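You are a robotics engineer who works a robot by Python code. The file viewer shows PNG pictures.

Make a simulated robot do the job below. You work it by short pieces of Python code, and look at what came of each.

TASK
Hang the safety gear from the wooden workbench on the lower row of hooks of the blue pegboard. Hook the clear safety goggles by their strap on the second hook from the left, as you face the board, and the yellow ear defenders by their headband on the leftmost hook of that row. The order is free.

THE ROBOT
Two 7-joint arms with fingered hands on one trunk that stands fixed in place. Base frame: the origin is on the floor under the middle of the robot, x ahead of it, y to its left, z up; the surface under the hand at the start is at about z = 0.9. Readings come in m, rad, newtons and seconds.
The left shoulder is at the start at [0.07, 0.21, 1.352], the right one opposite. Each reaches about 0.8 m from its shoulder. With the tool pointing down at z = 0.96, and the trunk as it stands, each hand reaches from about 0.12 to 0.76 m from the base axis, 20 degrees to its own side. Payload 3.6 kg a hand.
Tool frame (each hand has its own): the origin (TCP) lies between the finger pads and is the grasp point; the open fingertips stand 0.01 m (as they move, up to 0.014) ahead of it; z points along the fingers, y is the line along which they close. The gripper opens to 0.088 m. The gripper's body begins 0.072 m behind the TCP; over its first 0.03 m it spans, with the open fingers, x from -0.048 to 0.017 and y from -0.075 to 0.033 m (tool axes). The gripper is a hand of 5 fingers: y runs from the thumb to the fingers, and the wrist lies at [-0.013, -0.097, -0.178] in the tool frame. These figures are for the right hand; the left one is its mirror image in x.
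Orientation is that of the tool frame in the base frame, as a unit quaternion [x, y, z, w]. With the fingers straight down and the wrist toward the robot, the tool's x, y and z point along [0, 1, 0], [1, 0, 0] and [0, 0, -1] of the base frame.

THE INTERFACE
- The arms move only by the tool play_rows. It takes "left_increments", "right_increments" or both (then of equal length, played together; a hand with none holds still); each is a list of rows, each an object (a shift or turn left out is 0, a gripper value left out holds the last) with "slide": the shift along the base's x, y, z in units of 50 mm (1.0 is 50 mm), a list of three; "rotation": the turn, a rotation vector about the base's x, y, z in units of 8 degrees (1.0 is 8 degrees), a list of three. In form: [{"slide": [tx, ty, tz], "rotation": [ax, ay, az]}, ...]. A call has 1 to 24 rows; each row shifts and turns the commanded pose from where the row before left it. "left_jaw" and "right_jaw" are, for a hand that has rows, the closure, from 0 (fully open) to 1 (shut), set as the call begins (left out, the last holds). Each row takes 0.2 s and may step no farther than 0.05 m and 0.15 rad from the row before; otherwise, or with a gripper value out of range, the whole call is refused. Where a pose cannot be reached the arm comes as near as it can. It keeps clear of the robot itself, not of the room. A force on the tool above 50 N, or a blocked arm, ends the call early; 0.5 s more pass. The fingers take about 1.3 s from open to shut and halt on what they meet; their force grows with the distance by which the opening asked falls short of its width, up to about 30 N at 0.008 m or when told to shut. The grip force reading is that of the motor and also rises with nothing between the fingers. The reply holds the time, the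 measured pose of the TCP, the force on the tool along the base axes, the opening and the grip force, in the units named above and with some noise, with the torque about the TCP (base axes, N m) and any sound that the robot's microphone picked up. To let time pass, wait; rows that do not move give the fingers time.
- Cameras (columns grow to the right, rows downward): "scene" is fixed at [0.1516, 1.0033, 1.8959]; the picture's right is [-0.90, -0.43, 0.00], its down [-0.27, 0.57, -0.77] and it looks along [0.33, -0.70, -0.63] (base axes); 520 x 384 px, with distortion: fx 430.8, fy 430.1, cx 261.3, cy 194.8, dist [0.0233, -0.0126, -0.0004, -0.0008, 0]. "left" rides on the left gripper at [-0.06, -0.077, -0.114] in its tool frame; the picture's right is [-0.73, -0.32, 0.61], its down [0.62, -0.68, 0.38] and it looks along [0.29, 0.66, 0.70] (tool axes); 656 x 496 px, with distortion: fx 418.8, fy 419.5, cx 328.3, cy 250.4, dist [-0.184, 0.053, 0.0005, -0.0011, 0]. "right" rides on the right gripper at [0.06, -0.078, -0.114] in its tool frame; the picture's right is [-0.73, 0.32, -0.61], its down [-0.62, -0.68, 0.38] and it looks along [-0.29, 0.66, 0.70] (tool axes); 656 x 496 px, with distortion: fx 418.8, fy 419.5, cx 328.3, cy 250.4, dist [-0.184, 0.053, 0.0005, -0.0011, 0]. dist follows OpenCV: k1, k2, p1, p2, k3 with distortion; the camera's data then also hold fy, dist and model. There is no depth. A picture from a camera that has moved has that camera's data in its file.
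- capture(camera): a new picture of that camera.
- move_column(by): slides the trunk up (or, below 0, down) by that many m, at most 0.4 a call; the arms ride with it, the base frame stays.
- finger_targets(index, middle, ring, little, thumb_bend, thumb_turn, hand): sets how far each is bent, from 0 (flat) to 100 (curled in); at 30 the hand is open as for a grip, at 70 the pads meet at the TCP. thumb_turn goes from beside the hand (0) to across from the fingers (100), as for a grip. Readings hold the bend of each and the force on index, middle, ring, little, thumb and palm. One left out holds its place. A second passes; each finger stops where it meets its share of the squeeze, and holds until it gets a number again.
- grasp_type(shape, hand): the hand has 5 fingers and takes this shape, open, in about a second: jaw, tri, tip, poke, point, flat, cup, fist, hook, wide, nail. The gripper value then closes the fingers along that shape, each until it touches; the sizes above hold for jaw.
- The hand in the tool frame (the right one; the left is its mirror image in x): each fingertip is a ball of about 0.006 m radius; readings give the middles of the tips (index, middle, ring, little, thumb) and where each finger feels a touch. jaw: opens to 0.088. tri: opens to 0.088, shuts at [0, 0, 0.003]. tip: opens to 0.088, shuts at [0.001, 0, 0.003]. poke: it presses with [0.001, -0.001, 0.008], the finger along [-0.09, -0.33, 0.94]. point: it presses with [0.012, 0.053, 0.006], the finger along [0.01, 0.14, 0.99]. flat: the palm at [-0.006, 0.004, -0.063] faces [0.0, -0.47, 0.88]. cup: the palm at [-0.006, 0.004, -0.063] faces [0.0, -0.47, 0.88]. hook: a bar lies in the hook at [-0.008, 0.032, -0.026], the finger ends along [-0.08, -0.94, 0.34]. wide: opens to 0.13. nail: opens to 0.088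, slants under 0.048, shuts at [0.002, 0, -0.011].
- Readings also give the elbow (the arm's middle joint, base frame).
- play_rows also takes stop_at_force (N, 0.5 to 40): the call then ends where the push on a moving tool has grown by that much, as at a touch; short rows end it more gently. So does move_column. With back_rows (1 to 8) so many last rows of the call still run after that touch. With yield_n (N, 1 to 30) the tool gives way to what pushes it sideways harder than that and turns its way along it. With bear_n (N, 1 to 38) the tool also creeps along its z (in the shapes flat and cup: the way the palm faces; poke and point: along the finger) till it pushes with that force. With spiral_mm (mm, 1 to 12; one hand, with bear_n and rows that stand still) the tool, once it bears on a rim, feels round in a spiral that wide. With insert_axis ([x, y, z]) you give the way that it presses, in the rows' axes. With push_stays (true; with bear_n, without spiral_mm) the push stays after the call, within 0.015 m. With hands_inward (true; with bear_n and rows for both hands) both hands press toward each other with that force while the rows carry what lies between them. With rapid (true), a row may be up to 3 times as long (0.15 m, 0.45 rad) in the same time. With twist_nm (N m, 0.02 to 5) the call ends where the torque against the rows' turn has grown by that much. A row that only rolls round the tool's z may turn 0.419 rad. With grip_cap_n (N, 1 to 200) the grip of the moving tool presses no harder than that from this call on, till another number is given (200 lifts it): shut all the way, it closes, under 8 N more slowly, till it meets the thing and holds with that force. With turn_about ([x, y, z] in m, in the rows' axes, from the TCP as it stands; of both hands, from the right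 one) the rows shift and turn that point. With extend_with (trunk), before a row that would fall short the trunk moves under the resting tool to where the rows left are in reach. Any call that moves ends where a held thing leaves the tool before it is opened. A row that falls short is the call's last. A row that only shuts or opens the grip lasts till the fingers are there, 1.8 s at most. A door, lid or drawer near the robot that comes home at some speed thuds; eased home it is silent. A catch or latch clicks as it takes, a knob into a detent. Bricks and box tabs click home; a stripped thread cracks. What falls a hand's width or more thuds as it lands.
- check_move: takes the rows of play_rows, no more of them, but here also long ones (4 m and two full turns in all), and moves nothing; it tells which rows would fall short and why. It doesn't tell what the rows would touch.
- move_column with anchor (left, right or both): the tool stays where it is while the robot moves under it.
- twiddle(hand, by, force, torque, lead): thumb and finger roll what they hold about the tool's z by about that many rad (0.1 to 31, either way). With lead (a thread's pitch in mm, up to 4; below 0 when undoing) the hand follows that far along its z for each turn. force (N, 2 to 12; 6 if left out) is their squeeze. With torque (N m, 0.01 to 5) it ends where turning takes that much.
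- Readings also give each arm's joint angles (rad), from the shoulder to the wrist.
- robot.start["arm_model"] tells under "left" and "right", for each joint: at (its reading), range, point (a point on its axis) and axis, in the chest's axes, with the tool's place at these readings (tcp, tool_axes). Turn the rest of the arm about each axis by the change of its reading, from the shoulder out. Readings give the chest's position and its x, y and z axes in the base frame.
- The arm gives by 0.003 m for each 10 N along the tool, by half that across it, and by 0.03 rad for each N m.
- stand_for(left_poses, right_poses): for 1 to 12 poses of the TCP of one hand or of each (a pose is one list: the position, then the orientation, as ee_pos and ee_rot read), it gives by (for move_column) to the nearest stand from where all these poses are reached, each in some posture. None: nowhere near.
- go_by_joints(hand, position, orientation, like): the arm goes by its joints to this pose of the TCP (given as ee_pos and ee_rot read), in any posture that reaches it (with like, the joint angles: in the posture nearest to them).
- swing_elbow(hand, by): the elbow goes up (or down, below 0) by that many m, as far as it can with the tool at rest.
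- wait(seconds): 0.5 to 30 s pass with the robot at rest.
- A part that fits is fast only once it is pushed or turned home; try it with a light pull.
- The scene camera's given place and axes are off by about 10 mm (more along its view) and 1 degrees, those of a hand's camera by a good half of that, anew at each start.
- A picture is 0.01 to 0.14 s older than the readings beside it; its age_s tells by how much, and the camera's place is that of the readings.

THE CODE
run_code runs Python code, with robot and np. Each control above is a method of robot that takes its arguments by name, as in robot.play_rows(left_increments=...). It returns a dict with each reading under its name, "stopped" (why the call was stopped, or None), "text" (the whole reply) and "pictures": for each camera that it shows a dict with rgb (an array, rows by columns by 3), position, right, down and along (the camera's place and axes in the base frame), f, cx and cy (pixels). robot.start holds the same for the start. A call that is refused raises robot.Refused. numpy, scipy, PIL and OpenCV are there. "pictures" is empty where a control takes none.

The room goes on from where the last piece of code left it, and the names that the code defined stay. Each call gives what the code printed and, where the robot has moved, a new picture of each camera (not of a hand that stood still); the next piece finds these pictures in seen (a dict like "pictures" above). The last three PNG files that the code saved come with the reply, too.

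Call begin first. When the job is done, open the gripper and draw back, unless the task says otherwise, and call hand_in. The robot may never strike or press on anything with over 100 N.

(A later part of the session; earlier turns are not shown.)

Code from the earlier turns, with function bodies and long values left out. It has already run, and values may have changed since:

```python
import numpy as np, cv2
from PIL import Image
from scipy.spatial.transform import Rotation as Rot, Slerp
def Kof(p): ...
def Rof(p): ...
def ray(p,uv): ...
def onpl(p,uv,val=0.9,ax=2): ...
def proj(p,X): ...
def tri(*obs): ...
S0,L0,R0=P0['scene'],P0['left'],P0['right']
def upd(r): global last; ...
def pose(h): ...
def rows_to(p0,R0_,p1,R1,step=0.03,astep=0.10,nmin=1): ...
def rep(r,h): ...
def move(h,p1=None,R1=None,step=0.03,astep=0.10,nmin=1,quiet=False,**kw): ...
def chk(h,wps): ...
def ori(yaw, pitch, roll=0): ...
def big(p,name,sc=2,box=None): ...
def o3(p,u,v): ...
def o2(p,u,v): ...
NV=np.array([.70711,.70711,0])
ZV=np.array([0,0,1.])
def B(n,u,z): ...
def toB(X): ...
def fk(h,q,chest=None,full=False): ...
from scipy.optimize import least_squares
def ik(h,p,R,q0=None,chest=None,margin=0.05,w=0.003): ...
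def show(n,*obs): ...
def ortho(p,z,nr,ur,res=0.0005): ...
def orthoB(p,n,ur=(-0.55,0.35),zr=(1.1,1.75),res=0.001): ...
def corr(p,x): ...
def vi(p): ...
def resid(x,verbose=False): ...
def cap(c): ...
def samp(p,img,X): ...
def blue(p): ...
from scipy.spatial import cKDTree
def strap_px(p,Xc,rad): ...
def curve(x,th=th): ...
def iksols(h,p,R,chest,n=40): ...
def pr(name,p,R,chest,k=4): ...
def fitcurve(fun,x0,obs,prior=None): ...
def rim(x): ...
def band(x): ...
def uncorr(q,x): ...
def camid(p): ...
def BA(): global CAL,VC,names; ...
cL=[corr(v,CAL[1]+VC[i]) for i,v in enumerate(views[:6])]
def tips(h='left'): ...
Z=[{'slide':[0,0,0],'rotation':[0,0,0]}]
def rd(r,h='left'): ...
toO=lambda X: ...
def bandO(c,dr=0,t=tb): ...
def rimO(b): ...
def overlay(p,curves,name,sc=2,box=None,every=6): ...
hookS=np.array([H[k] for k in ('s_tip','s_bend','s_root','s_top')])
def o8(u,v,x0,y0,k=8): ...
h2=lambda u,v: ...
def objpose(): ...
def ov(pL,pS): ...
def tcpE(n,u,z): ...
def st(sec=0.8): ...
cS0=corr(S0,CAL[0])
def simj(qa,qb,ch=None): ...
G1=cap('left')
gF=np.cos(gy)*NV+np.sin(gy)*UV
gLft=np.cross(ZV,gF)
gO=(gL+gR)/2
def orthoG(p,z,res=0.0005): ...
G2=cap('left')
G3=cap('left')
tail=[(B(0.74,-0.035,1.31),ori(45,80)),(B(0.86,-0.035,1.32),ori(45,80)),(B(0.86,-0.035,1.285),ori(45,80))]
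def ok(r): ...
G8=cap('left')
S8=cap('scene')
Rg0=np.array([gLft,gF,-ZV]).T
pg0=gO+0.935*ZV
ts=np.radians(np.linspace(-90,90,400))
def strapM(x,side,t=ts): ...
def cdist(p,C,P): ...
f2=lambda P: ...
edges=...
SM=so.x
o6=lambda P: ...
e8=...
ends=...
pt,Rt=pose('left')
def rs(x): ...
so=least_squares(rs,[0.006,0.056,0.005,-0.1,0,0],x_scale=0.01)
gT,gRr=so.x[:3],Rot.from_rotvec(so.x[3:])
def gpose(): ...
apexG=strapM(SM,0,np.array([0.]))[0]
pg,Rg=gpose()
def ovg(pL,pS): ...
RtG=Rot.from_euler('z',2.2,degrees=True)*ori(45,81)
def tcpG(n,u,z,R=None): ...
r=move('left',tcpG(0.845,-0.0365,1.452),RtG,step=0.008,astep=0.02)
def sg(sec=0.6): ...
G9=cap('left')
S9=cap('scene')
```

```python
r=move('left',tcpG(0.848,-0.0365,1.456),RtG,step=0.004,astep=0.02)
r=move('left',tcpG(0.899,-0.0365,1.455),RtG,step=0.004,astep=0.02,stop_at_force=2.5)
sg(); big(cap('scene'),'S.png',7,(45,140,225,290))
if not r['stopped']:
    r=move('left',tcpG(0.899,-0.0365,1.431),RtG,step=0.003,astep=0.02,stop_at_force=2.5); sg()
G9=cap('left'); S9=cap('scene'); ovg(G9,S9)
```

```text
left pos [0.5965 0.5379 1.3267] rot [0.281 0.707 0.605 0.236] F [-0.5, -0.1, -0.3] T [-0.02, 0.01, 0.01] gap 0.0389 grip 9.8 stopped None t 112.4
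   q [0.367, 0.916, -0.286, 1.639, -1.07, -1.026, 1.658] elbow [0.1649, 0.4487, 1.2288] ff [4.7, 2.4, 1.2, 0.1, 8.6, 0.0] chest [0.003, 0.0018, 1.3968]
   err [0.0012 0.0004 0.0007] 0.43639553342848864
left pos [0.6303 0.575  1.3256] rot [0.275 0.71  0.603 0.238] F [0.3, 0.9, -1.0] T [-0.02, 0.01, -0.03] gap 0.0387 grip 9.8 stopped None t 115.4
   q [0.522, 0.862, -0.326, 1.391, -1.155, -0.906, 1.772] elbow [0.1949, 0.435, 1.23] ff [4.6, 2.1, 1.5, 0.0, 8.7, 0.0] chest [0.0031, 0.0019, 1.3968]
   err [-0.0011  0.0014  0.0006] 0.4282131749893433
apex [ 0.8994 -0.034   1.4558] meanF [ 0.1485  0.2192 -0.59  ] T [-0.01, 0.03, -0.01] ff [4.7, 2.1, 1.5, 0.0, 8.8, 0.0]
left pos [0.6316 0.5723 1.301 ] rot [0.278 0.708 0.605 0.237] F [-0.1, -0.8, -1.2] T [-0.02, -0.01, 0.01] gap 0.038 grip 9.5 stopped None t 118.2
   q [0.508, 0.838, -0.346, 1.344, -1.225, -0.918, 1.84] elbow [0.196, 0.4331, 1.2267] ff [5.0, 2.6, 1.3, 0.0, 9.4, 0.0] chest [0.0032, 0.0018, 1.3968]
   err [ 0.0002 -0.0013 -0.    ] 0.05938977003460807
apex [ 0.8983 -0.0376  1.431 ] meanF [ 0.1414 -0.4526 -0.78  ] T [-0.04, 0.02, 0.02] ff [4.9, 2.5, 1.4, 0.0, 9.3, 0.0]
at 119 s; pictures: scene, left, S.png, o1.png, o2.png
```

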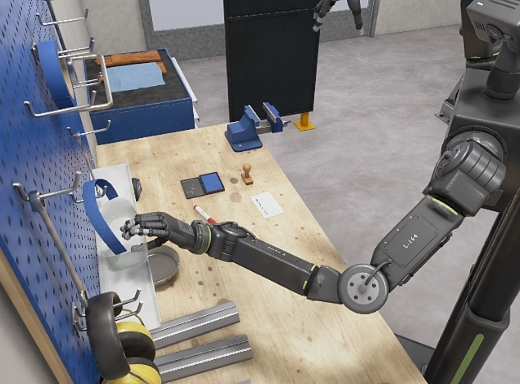

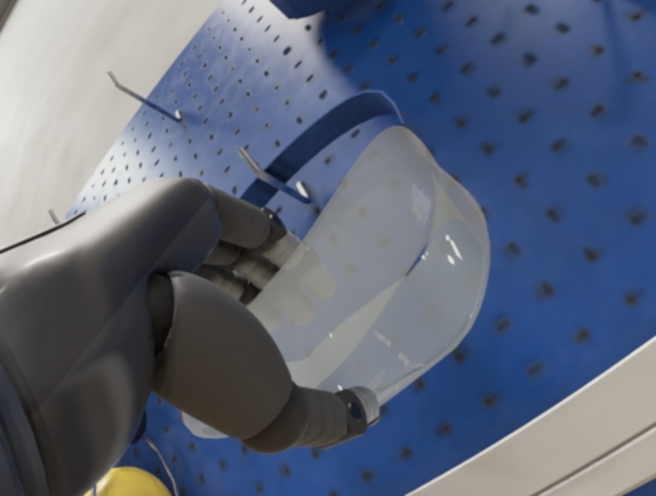

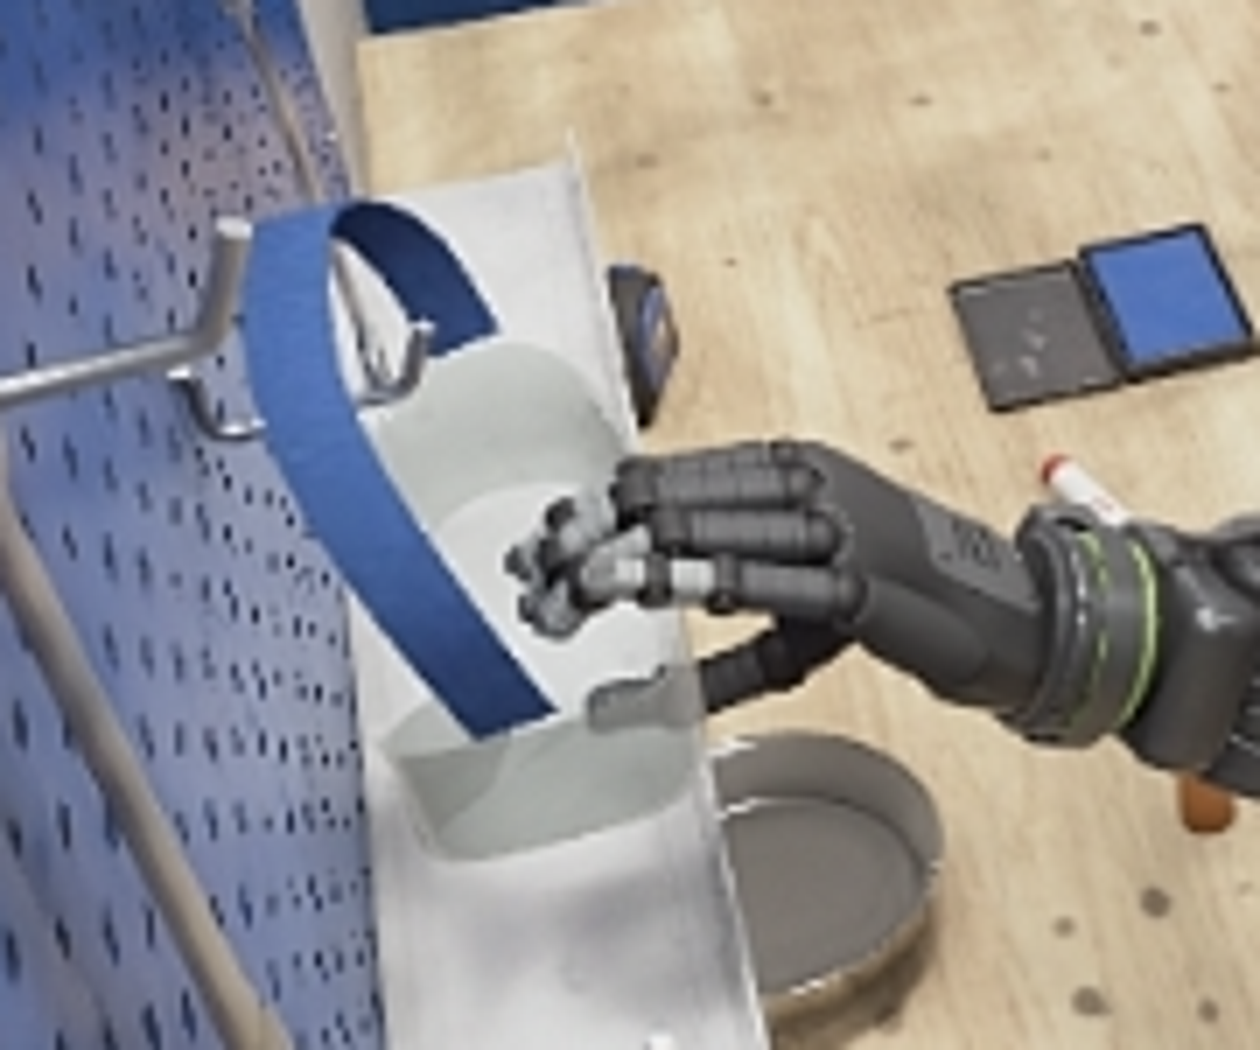

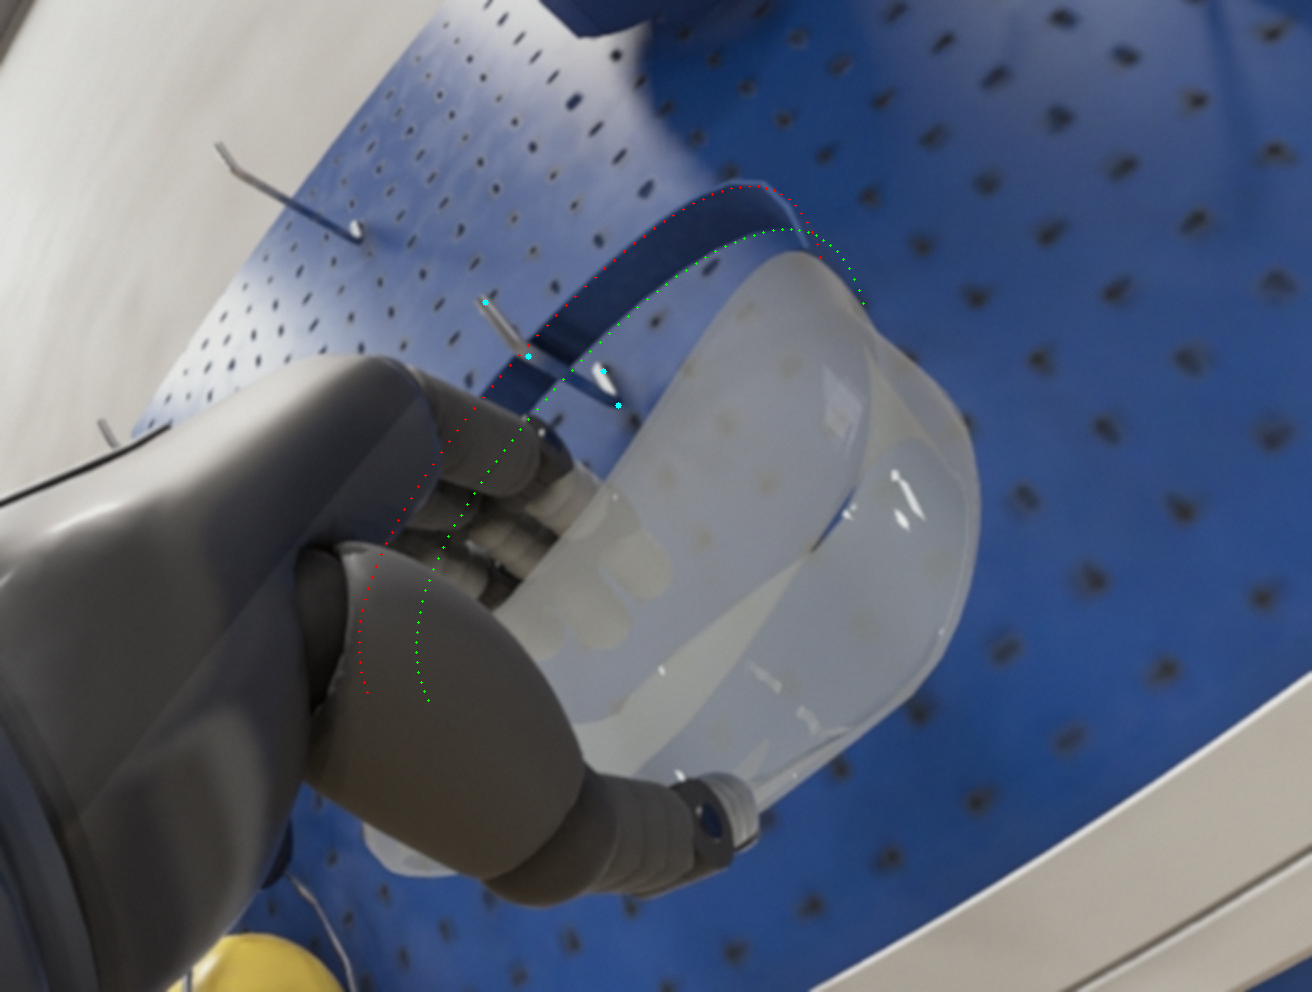

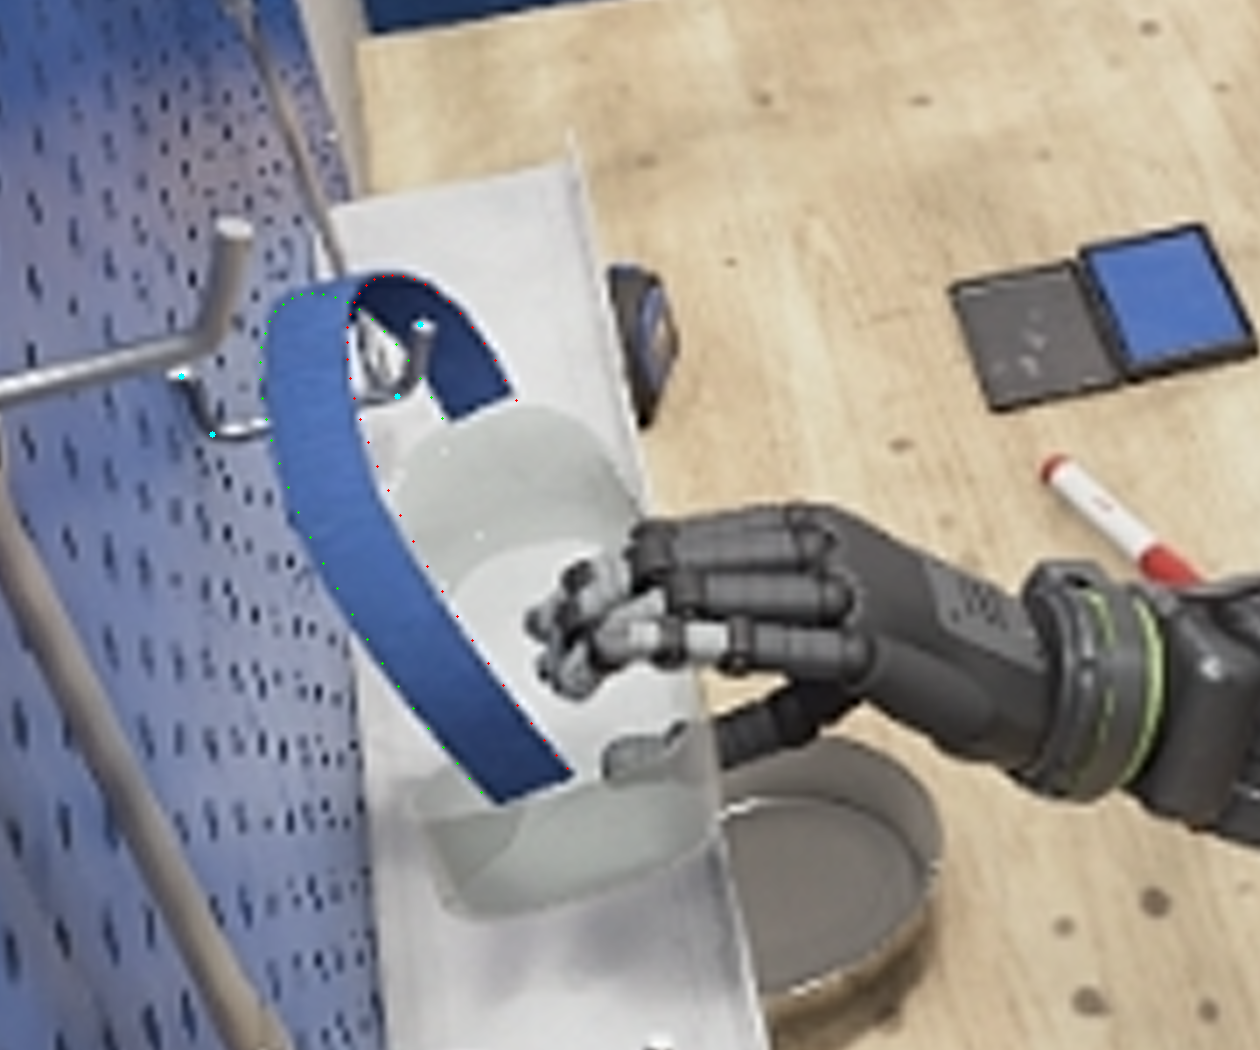

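```python
RtG=Rot.from_euler('z',2.2,degrees=True)*ori(45,83)
r=move('left',tcpG(0.899,-0.0368,1.427),RtG,step=0.002,astep=0.015,stop_at_force=2.5); r=sg(1.0)
for i in range(8):
    pg,Rg=gpose(); za=(pg+Rg.apply(apexG))[2]
    if r['left_mean force'][2]>-0.1 or za<1.4175: break
    upd(robot.play_rows(left_increments=[{'slide':[0,0,-0.0013/0.05]}])); r=sg(1.2)
print(toB(tips()))
G9=cap('left'); S9=cap('scene'); ovg(G9,S9)
```

```text
left pos [0.635  0.5763 1.2942] rot [0.273 0.699 0.615 0.243] F [1.1, 0.3, -1.3] T [-0.03, 0.0, 0.0] gap 0.0383 grip 10.1 stopped None t 120.1
   q [0.529, 0.824, -0.37, 1.276, -1.309, -0.925, 1.934] elbow [0.203, 0.4269, 1.2262] ff [5.1, 2.9, 1.2, 0.1, 8.5, 0.0] chest [0.0032, 0.0018, 1.3968]
   err [ 0.0003 -0.0004 -0.0012] 0.326301498342166
apex [ 0.899  -0.037   1.4256] meanF [ 0.0495  0.1626 -0.74  ] T [-0.01, 0.01, -0.03] ff [5.1, 3.0, 1.1, 0.0, 8.4, 0.0]
apex [ 0.8988 -0.0368  1.426 ] meanF [ 0.1556  0.0566 -0.69  ] T [0.0, 0.02, 0.0] ff [5.0, 3.0, 1.1, 0.0, 8.5, 0.1]
apex [ 0.8998 -0.0363  1.4226] meanF [-0.1556  0.0283 -0.52  ] T [0.01, 0.01, -0.01] ff [4.0, 3.0, 1.2, 0.1, 9.2, 0.1]
apex [ 0.8995 -0.0362  1.4232] meanF [0.2687 0.1273 0.55  ] T [0.01, 0.01, -0.02] ff [4.8, 3.3, 1.6, 0.0, 8.2, 0.1]
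[[ 0.8638 -0.0456  1.3157]
 [ 0.8628 -0.031   1.3134]
 [ 0.859  -0.017   1.3187]
 [ 0.8454 -0.0048  1.34  ]
 [ 0.856  -0.0403  1.2648]]
at 127 s; pictures: scene, left, o1.png, o2.png
```

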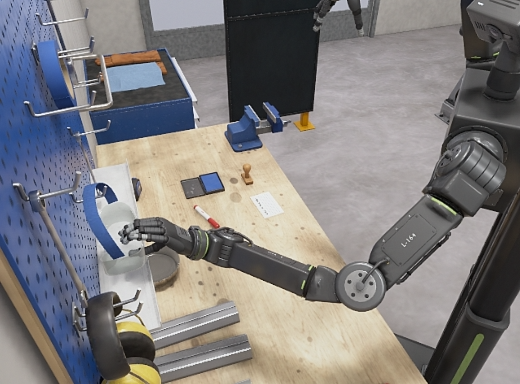

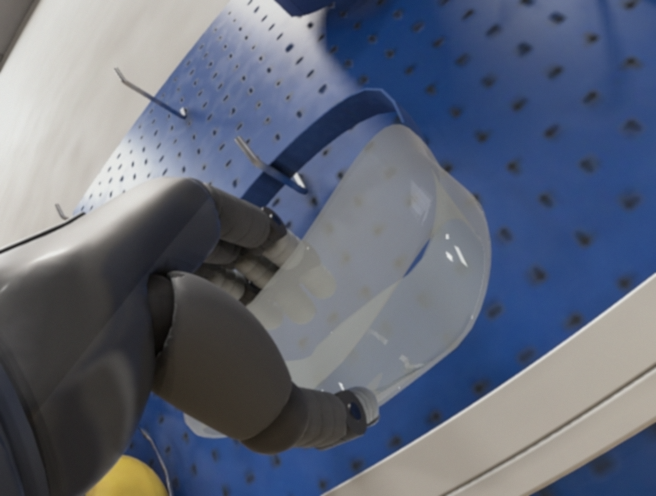

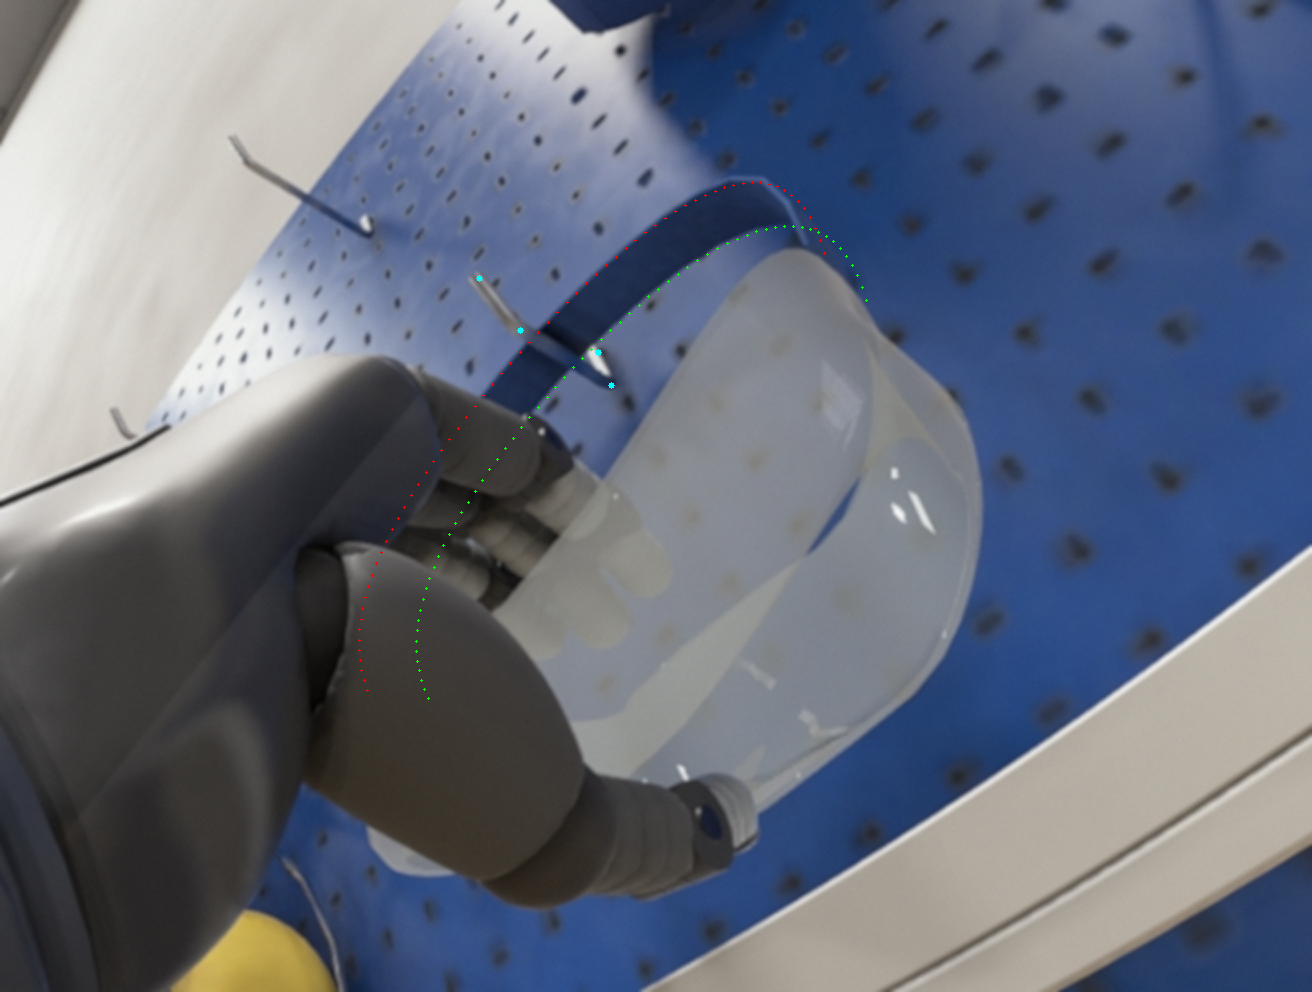

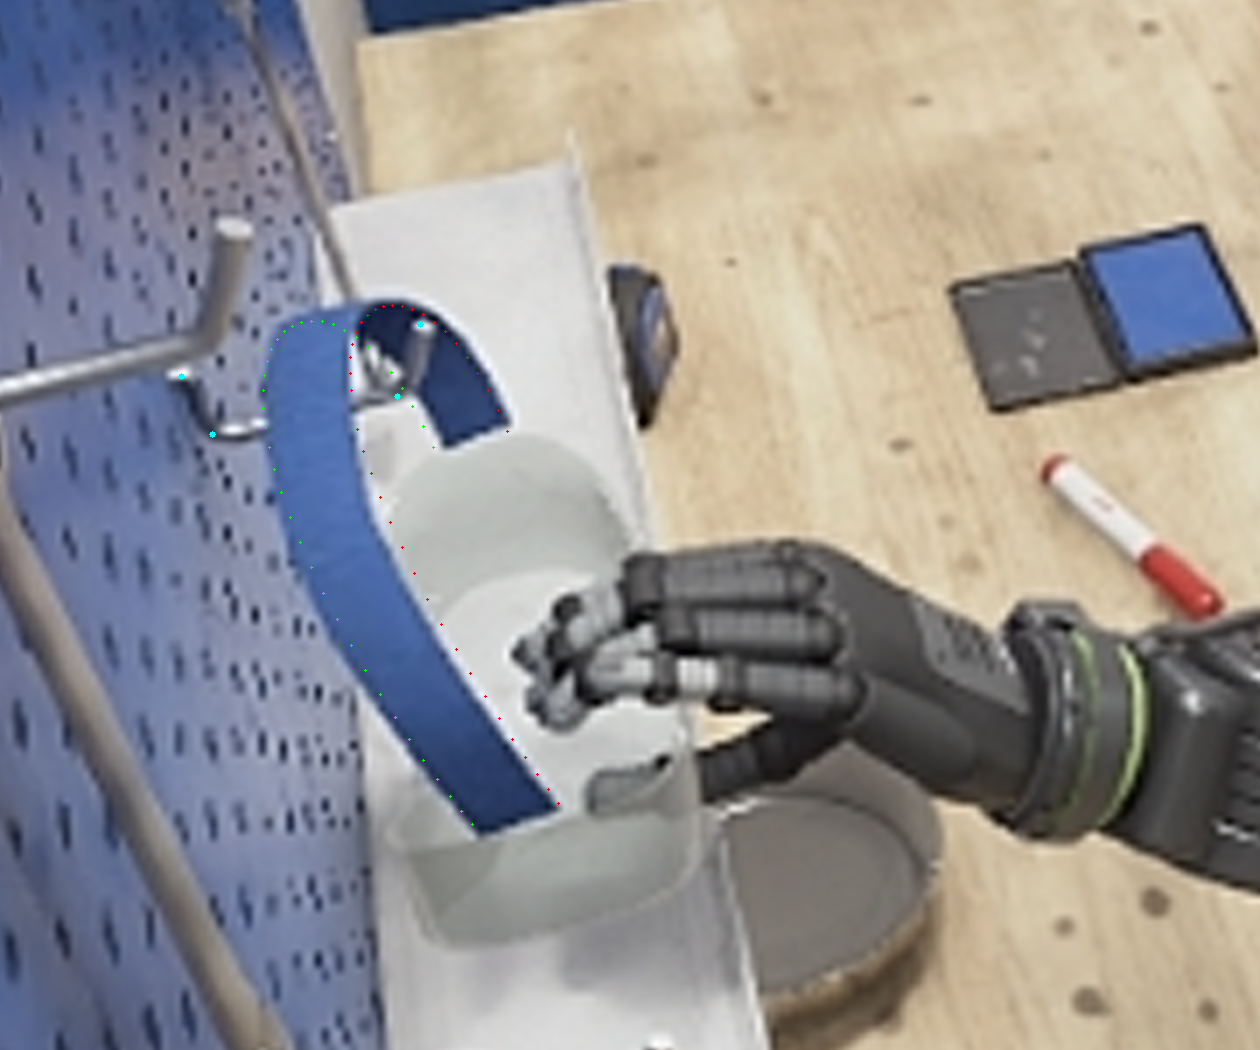

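```python
r=upd(robot.play_rows(left_increments=Z*5,left_jaw=0.38)); rd(r)
r=upd(robot.finger_targets(index=30,middle=30,ring=30,little=28,hand='left'))
r=upd(robot.wait(seconds=1.5)); rd(r); print(toB(tips()))
big(cap('left'),'G.png'); big(cap('scene'),'S.png',7,(45,140,225,290))
```

```text
clock: 129.1
left_ee_pos: [0.6351, 0.5774, 1.2913]
left_ee_rot: [0.272, 0.698, 0.616, 0.243]
left_contact_force: [-0.6, 0.5, -0.6]
left_mean force: [-0.02, 0.15, 0.18]
left_torque: [-0.02, -0.02, -0.01]
left_finger_gap: 0.0542
left_grasp_force: 0.1
left_shape: jaw
left_bend: [45.0, 45.0, 45.0, 41.0, 46.0, 99.0]
left_finger forces: [0.0, 0.1, 0.0, 0.0, 0.2, 0.0]
left_fingertips: [[-0.0058, 0.0334, 0.0026], [0.0084, 0.033, 0.0029], [0.0238, 0.0345, -0.0002], [0.0359, 0.0393, -0.0126], [0.0005, -0.0338, 0.0021]]
left_joint angles: [0.529, 0.82, -0.374, 1.264, -1.318, -0.927, 1.948]
left_elbow: [0.2029, 0.427, 1.2233]
left joints allow a turn about the tool's z of: [1.396, -5.76]
clock: 132.0
left_ee_pos: [0.6351, 0.5774, 1.2913]
left_ee_rot: [0.273, 0.699, 0.615, 0.243]
left_contact_force: [-0.4, 0.3, 0.4]
left_mean force: [-0.06, -0.13, -0.37]
left_torque: [0.0, 0.01, 0.02]
left_finger_gap: 0.0525
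left_grasp_force: 0.3
left_shape: fingers
left_bend: [45.0, 30.0, 30.0, 28.0, 49.0, 99.0]
left_finger forces: [0.0, 0.1, 0.0, 0.0, 0.4, 0.1]
left_fingertips: [[-0.0058, 0.0334, 0.0026], [0.0103, 0.0496, 0.0031], [0.0227, 0.0499, 0.0004], [0.0379, 0.05, -0.0163], [0.0005, -0.0338, 0.0021]]
left_touch: [-, -, -, -, [0.0007, -0.0282, 0.0006]]
left_joint angles: [0.529, 0.82, -0.374, 1.264, -1.318, -0.927, 1.948]
left_elbow: [0.2029, 0.427, 1.2233]
[[ 0.8644 -0.0462  1.3241]
 [ 0.8663 -0.03    1.3401]
 [ 0.8632 -0.0177  1.3407]
 [ 0.8461 -0.0031  1.3428]
 [ 0.8552 -0.0405  1.2575]]
at 132 s; pictures: scene, left, G.png, S.png
```

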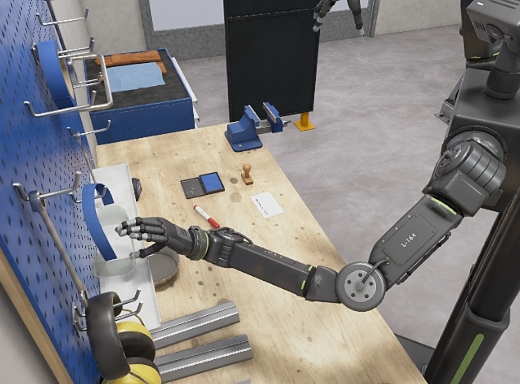

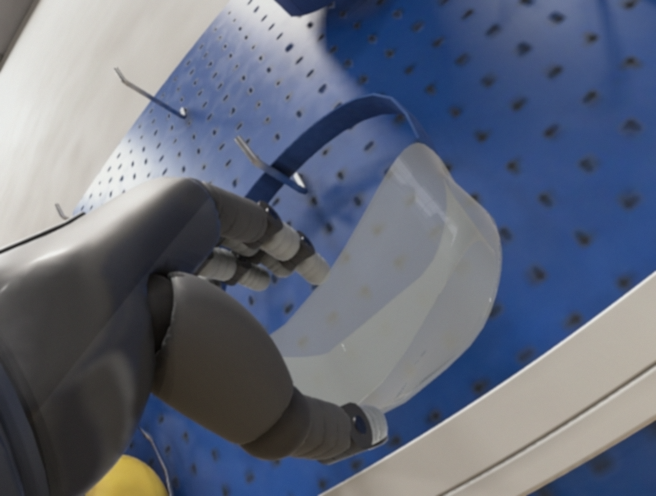

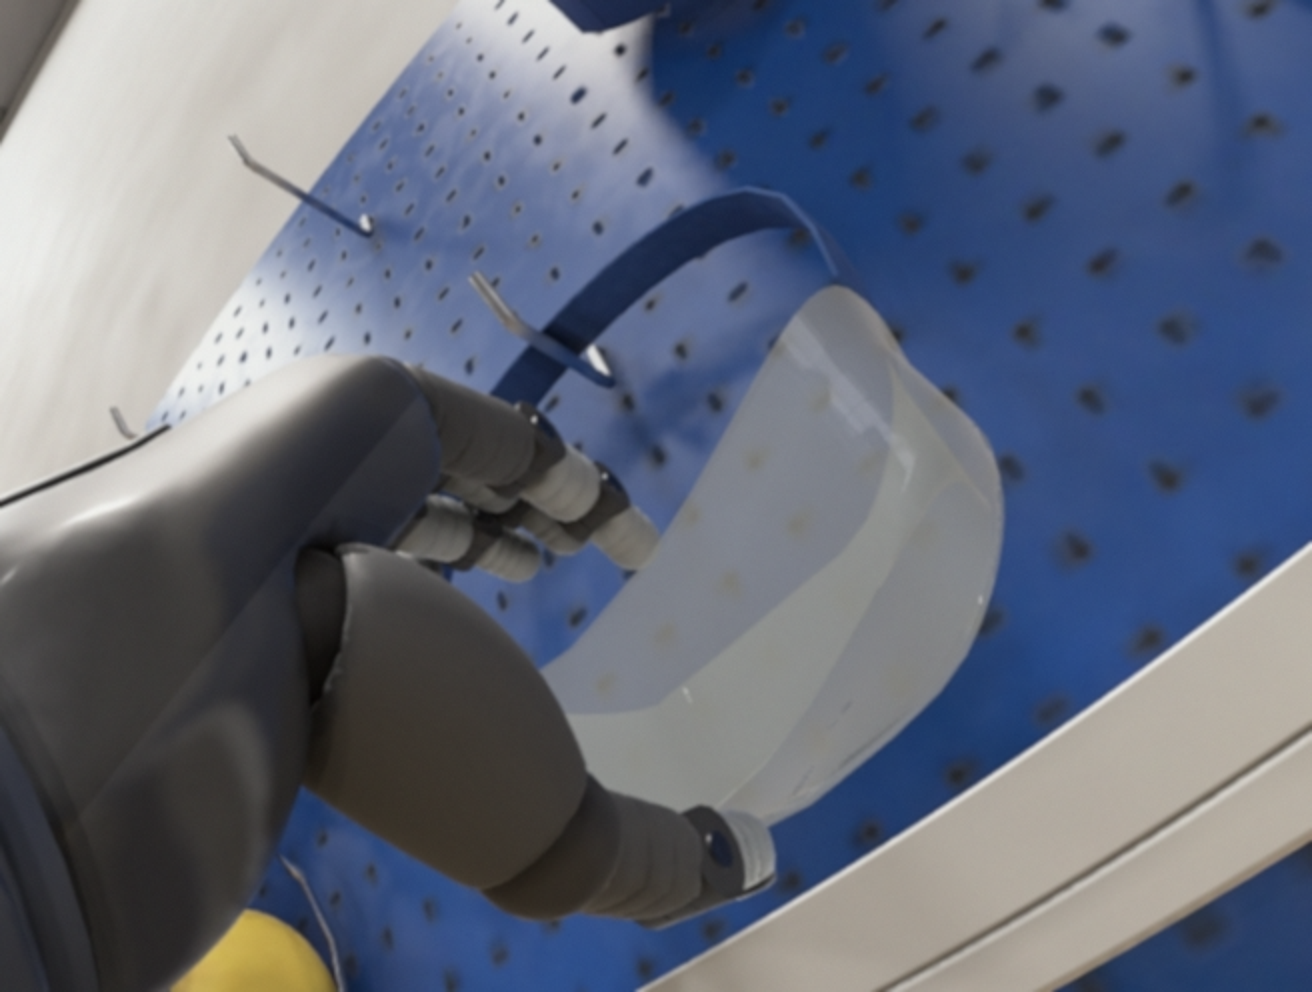

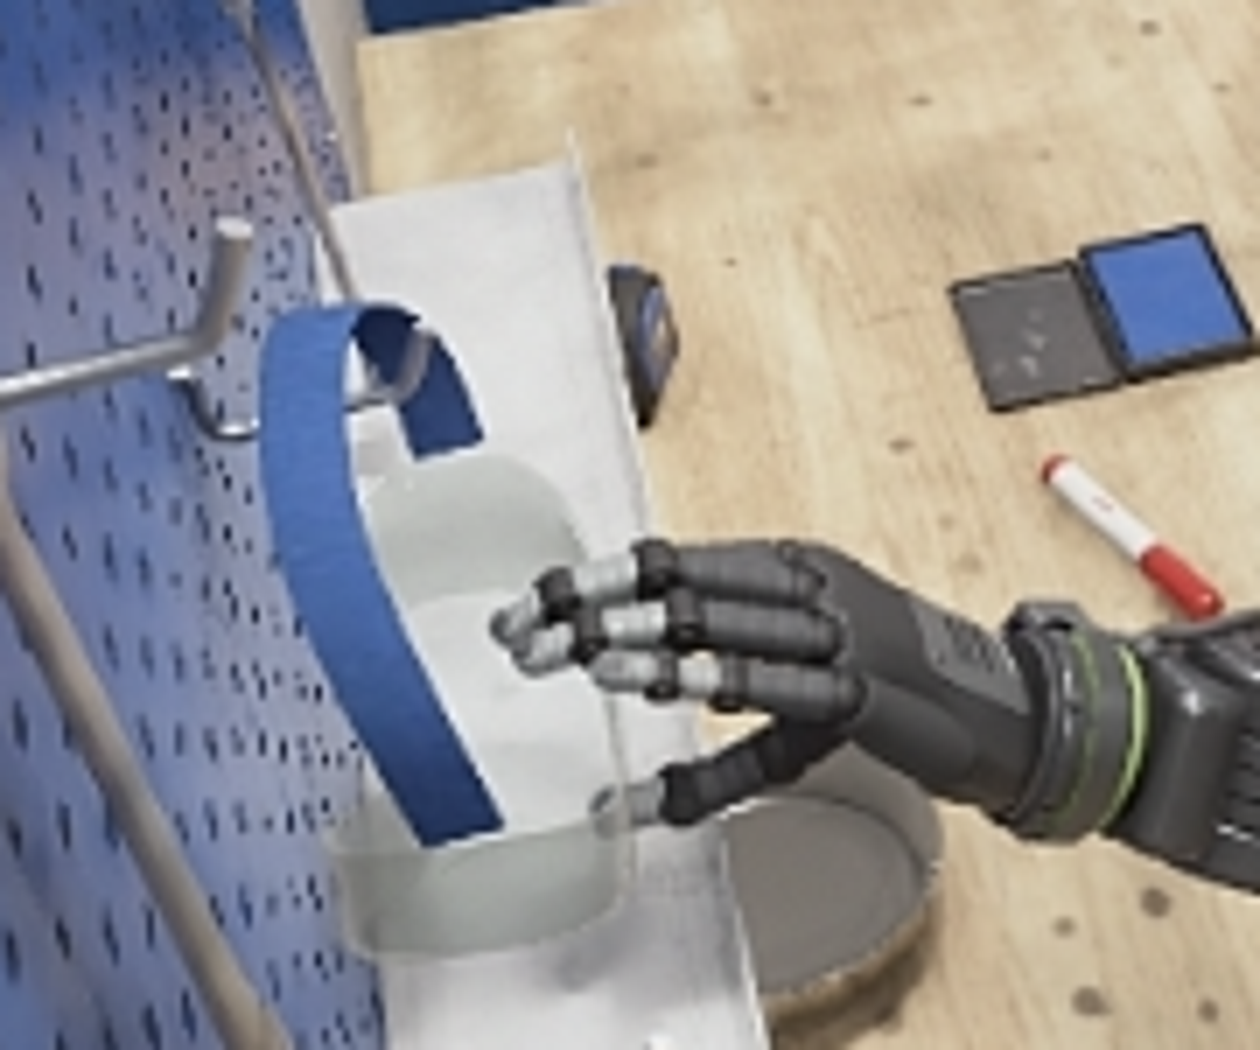

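```python
p,R=pose('left')
r=move('left',p-0.002*ZV-0.001*NV,R,step=0.001,stop_at_force=2.5)
r=move('left',p-0.002*ZV-0.016*NV,R,step=0.0015,stop_at_force=2.5)
r=upd(robot.wait(seconds=1.0)); rd(r); print(toB(tips()))
big(cap('left'),'G.png'); big(cap('scene'),'S.png',7,(45,140,225,290))
```

```text
left pos [0.6336 0.5771 1.2896] rot [0.273 0.698 0.616 0.244] F [-0.4, 0.0, 0.0] T [-0.01, 0.01, -0.01] gap 0.0525 grip 0.0 stopped None t 132.8
   q [0.524, 0.82, -0.374, 1.265, -1.319, -0.93, 1.95] elbow [0.2034, 0.4279, 1.2197] ff [0.0, 0.0, 0.1, 0.0, 0.0, 0.0] chest [0.003, 0.0016, 1.3968]
   err [-0.0008  0.0004  0.0003] 0.19756917551246486
left pos [0.6236 0.5642 1.29  ] rot [0.272 0.699 0.616 0.242] F [0.6, -0.3, -0.2] T [0.04, -0.01, 0.02] gap 0.0525 grip 0.1 stopped None t 135.3
   q [0.468, 0.831, -0.353, 1.353, -1.288, -0.962, 1.899] elbow [0.1917, 0.4269, 1.2195] ff [0.0, 0.1, 0.1, 0.0, 0.1, 0.1] chest [0.003, 0.0017, 1.3968]
   err [-0.0002 -0.0019  0.0007] 0.19809423803768303
clock: 136.3
left_ee_pos: [0.6236, 0.5641, 1.2902]
left_ee_rot: [0.272, 0.699, 0.616, 0.242]
left_contact_force: [0.0, -0.1, 0.5]
left_mean force: [0.01, 0.19, -0.07]
left_torque: [0.01, 0.02, 0.01]
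left_finger_gap: 0.0525
left_grasp_force: 0.1
left_shape: fingers
left_bend: [45.0, 30.0, 30.0, 28.0, 49.0, 99.0]
left_finger forces: [0.1, 0.1, 0.0, 0.0, 0.0, 0.1]
left_fingertips: [[-0.0058, 0.0334, 0.0026], [0.0103, 0.0496, 0.0031], [0.0227, 0.0499, 0.0004], [0.0379, 0.05, -0.0163], [0.0005, -0.0338, 0.0021]]
left_joint angles: [0.468, 0.831, -0.353, 1.353, -1.288, -0.962, 1.899]
left_elbow: [0.1917, 0.4269, 1.2195]
[[ 0.8468 -0.0475  1.323 ]
 [ 0.8487 -0.0313  1.339 ]
 [ 0.8455 -0.019   1.3396]
 [ 0.8284 -0.0044  1.3417]
 [ 0.8377 -0.0418  1.2564]]
at 136 s; pictures: scene, left, G.png, S.png
```

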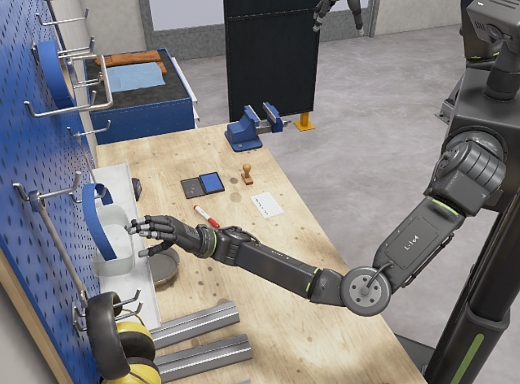

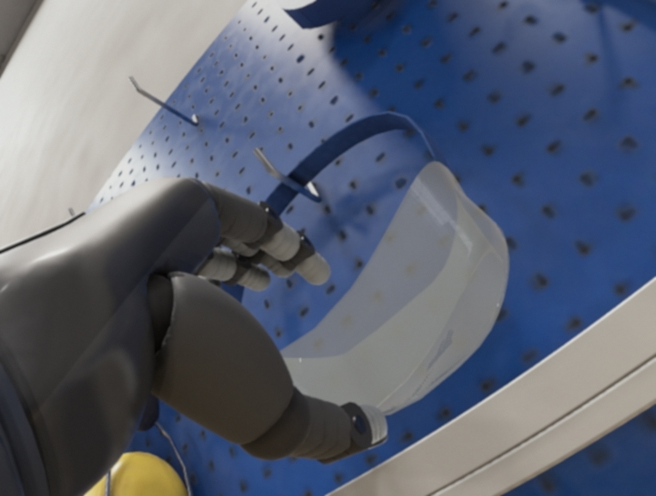

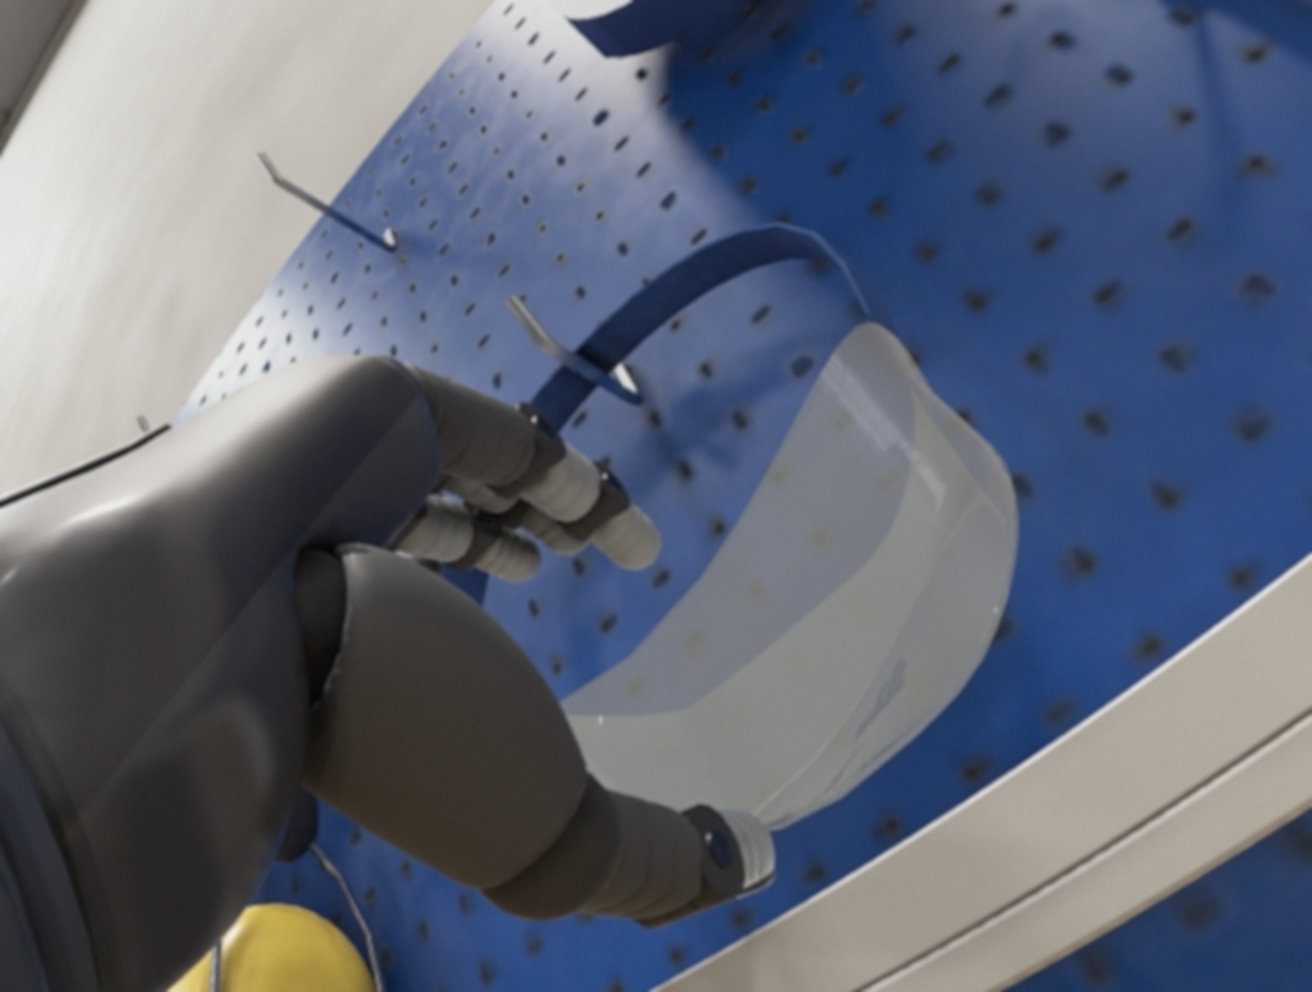

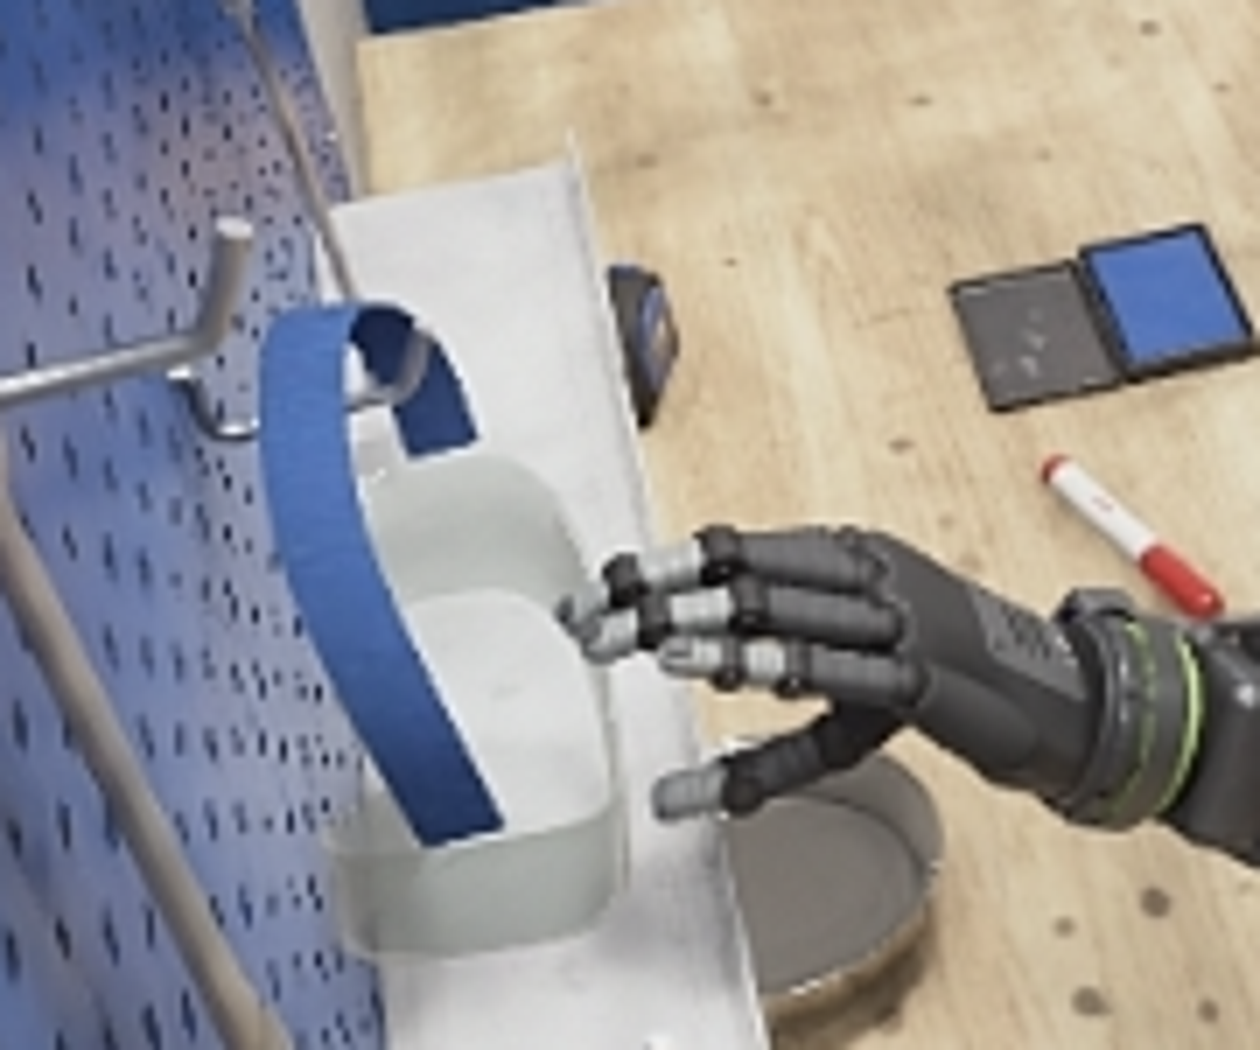

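```python
p,R=pose('left')
r=move('left',p-0.05*NV+0.012*ZV,R,step=0.005,stop_at_force=3)
W=[(B(0.72,0.0,1.33),ori(48,65)),(B(0.62,0.08,1.36),ori(55,42))]
r=chk('left',W)
if ok(r):
    for w in W: r=move('left',*w,step=0.02,astep=0.07)
r=upd(robot.grasp_type(shape='jaw',hand='left'))
r=upd(robot.play_rows(left_increments=Z*3,left_jaw=0.0))
Sa=cap('scene'); La=cap('left')
r=upd(robot.wait(seconds=5)); rd(r)
Sb=cap('scene'); Lb=cap('left'); big(Lb,'F.png'); big(Sb,'S.png',3)
d=cv2.GaussianBlur(np.abs(Sb['rgb'].astype(np.float32)-S0['rgb']).max(2),(0,0),0.8); Image.fromarray(np.clip(d*4,0,255).astype(np.uint8)).resize((1040,768)).save('diff.png')
print('max change over 5 s',cv2.GaussianBlur(Sb['rgb'].astype(np.float32)-Sa['rgb'],(0,0),1).__abs__().max())
```

```text
left pos [0.5887 0.5306 1.3005] rot [0.272 0.699 0.616 0.242] F [-1.1, -0.5, -0.5] T [0.0, 0.02, -0.01] gap 0.0525 grip 0.2 stopped None t 139.0
   q [0.325, 0.887, -0.311, 1.616, -1.183, -1.075, 1.751] elbow [0.1568, 0.4437, 1.217] ff [0.0, 0.0, 0.0, 0.1, 0.0, 0.1] chest [0.0033, 0.0011, 1.3978]
   err [ 0.0005  0.0019 -0.0017] 0.0
4 rows: left hand would fall short: row 4 (row 4: joint 4, 6 at its end (1 is at the shoulder); short by 0.012 m and 0.035 rad; the last pose is in reach with the trunk moved by -0.05 m; with extend_with the robot looks for a place from which the rows are in reach)
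left fingertips at the last pose, as now bent (base frame): [[0.401, 0.513, 1.381], [0.396, 0.532, 1.393], [0.384, 0.538, 1.395], [0.366, 0.537, 1.408], [0.368, 0.475, 1.337]]
clock: 145.6
left_ee_pos: [0.5888, 0.5304, 1.3003]
left_ee_rot: [0.272, 0.699, 0.616, 0.242]
left_contact_force: [0.8, 0.1, -0.1]
left_mean force: [0.01, -0.09, -0.04]
left_torque: [0.0, 0.01, -0.02]
left_finger_gap: 0.0827
left_grasp_force: 0.0
left_shape: jaw
left_bend: [31.0, 30.0, 30.0, 31.0, 34.0, 97.0]
left_finger forces: [0.1, 0.0, 0.0, 0.0, 0.1, 0.1]
left_fingertips: [[-0.0055, 0.0483, 0.0033], [0.0102, 0.0503, 0.0045], [0.0227, 0.0499, 0.0004], [0.0357, 0.0482, -0.0154], [0.0001, -0.05, 0.0011]]
left_joint angles: [0.325, 0.885, -0.311, 1.616, -1.183, -1.075, 1.751]
left_elbow: [0.1568, 0.4437, 1.217]
max change over 5 s 5.1150966
at 146 s; pictures: scene, left, F.png, S.png, diff.png
```

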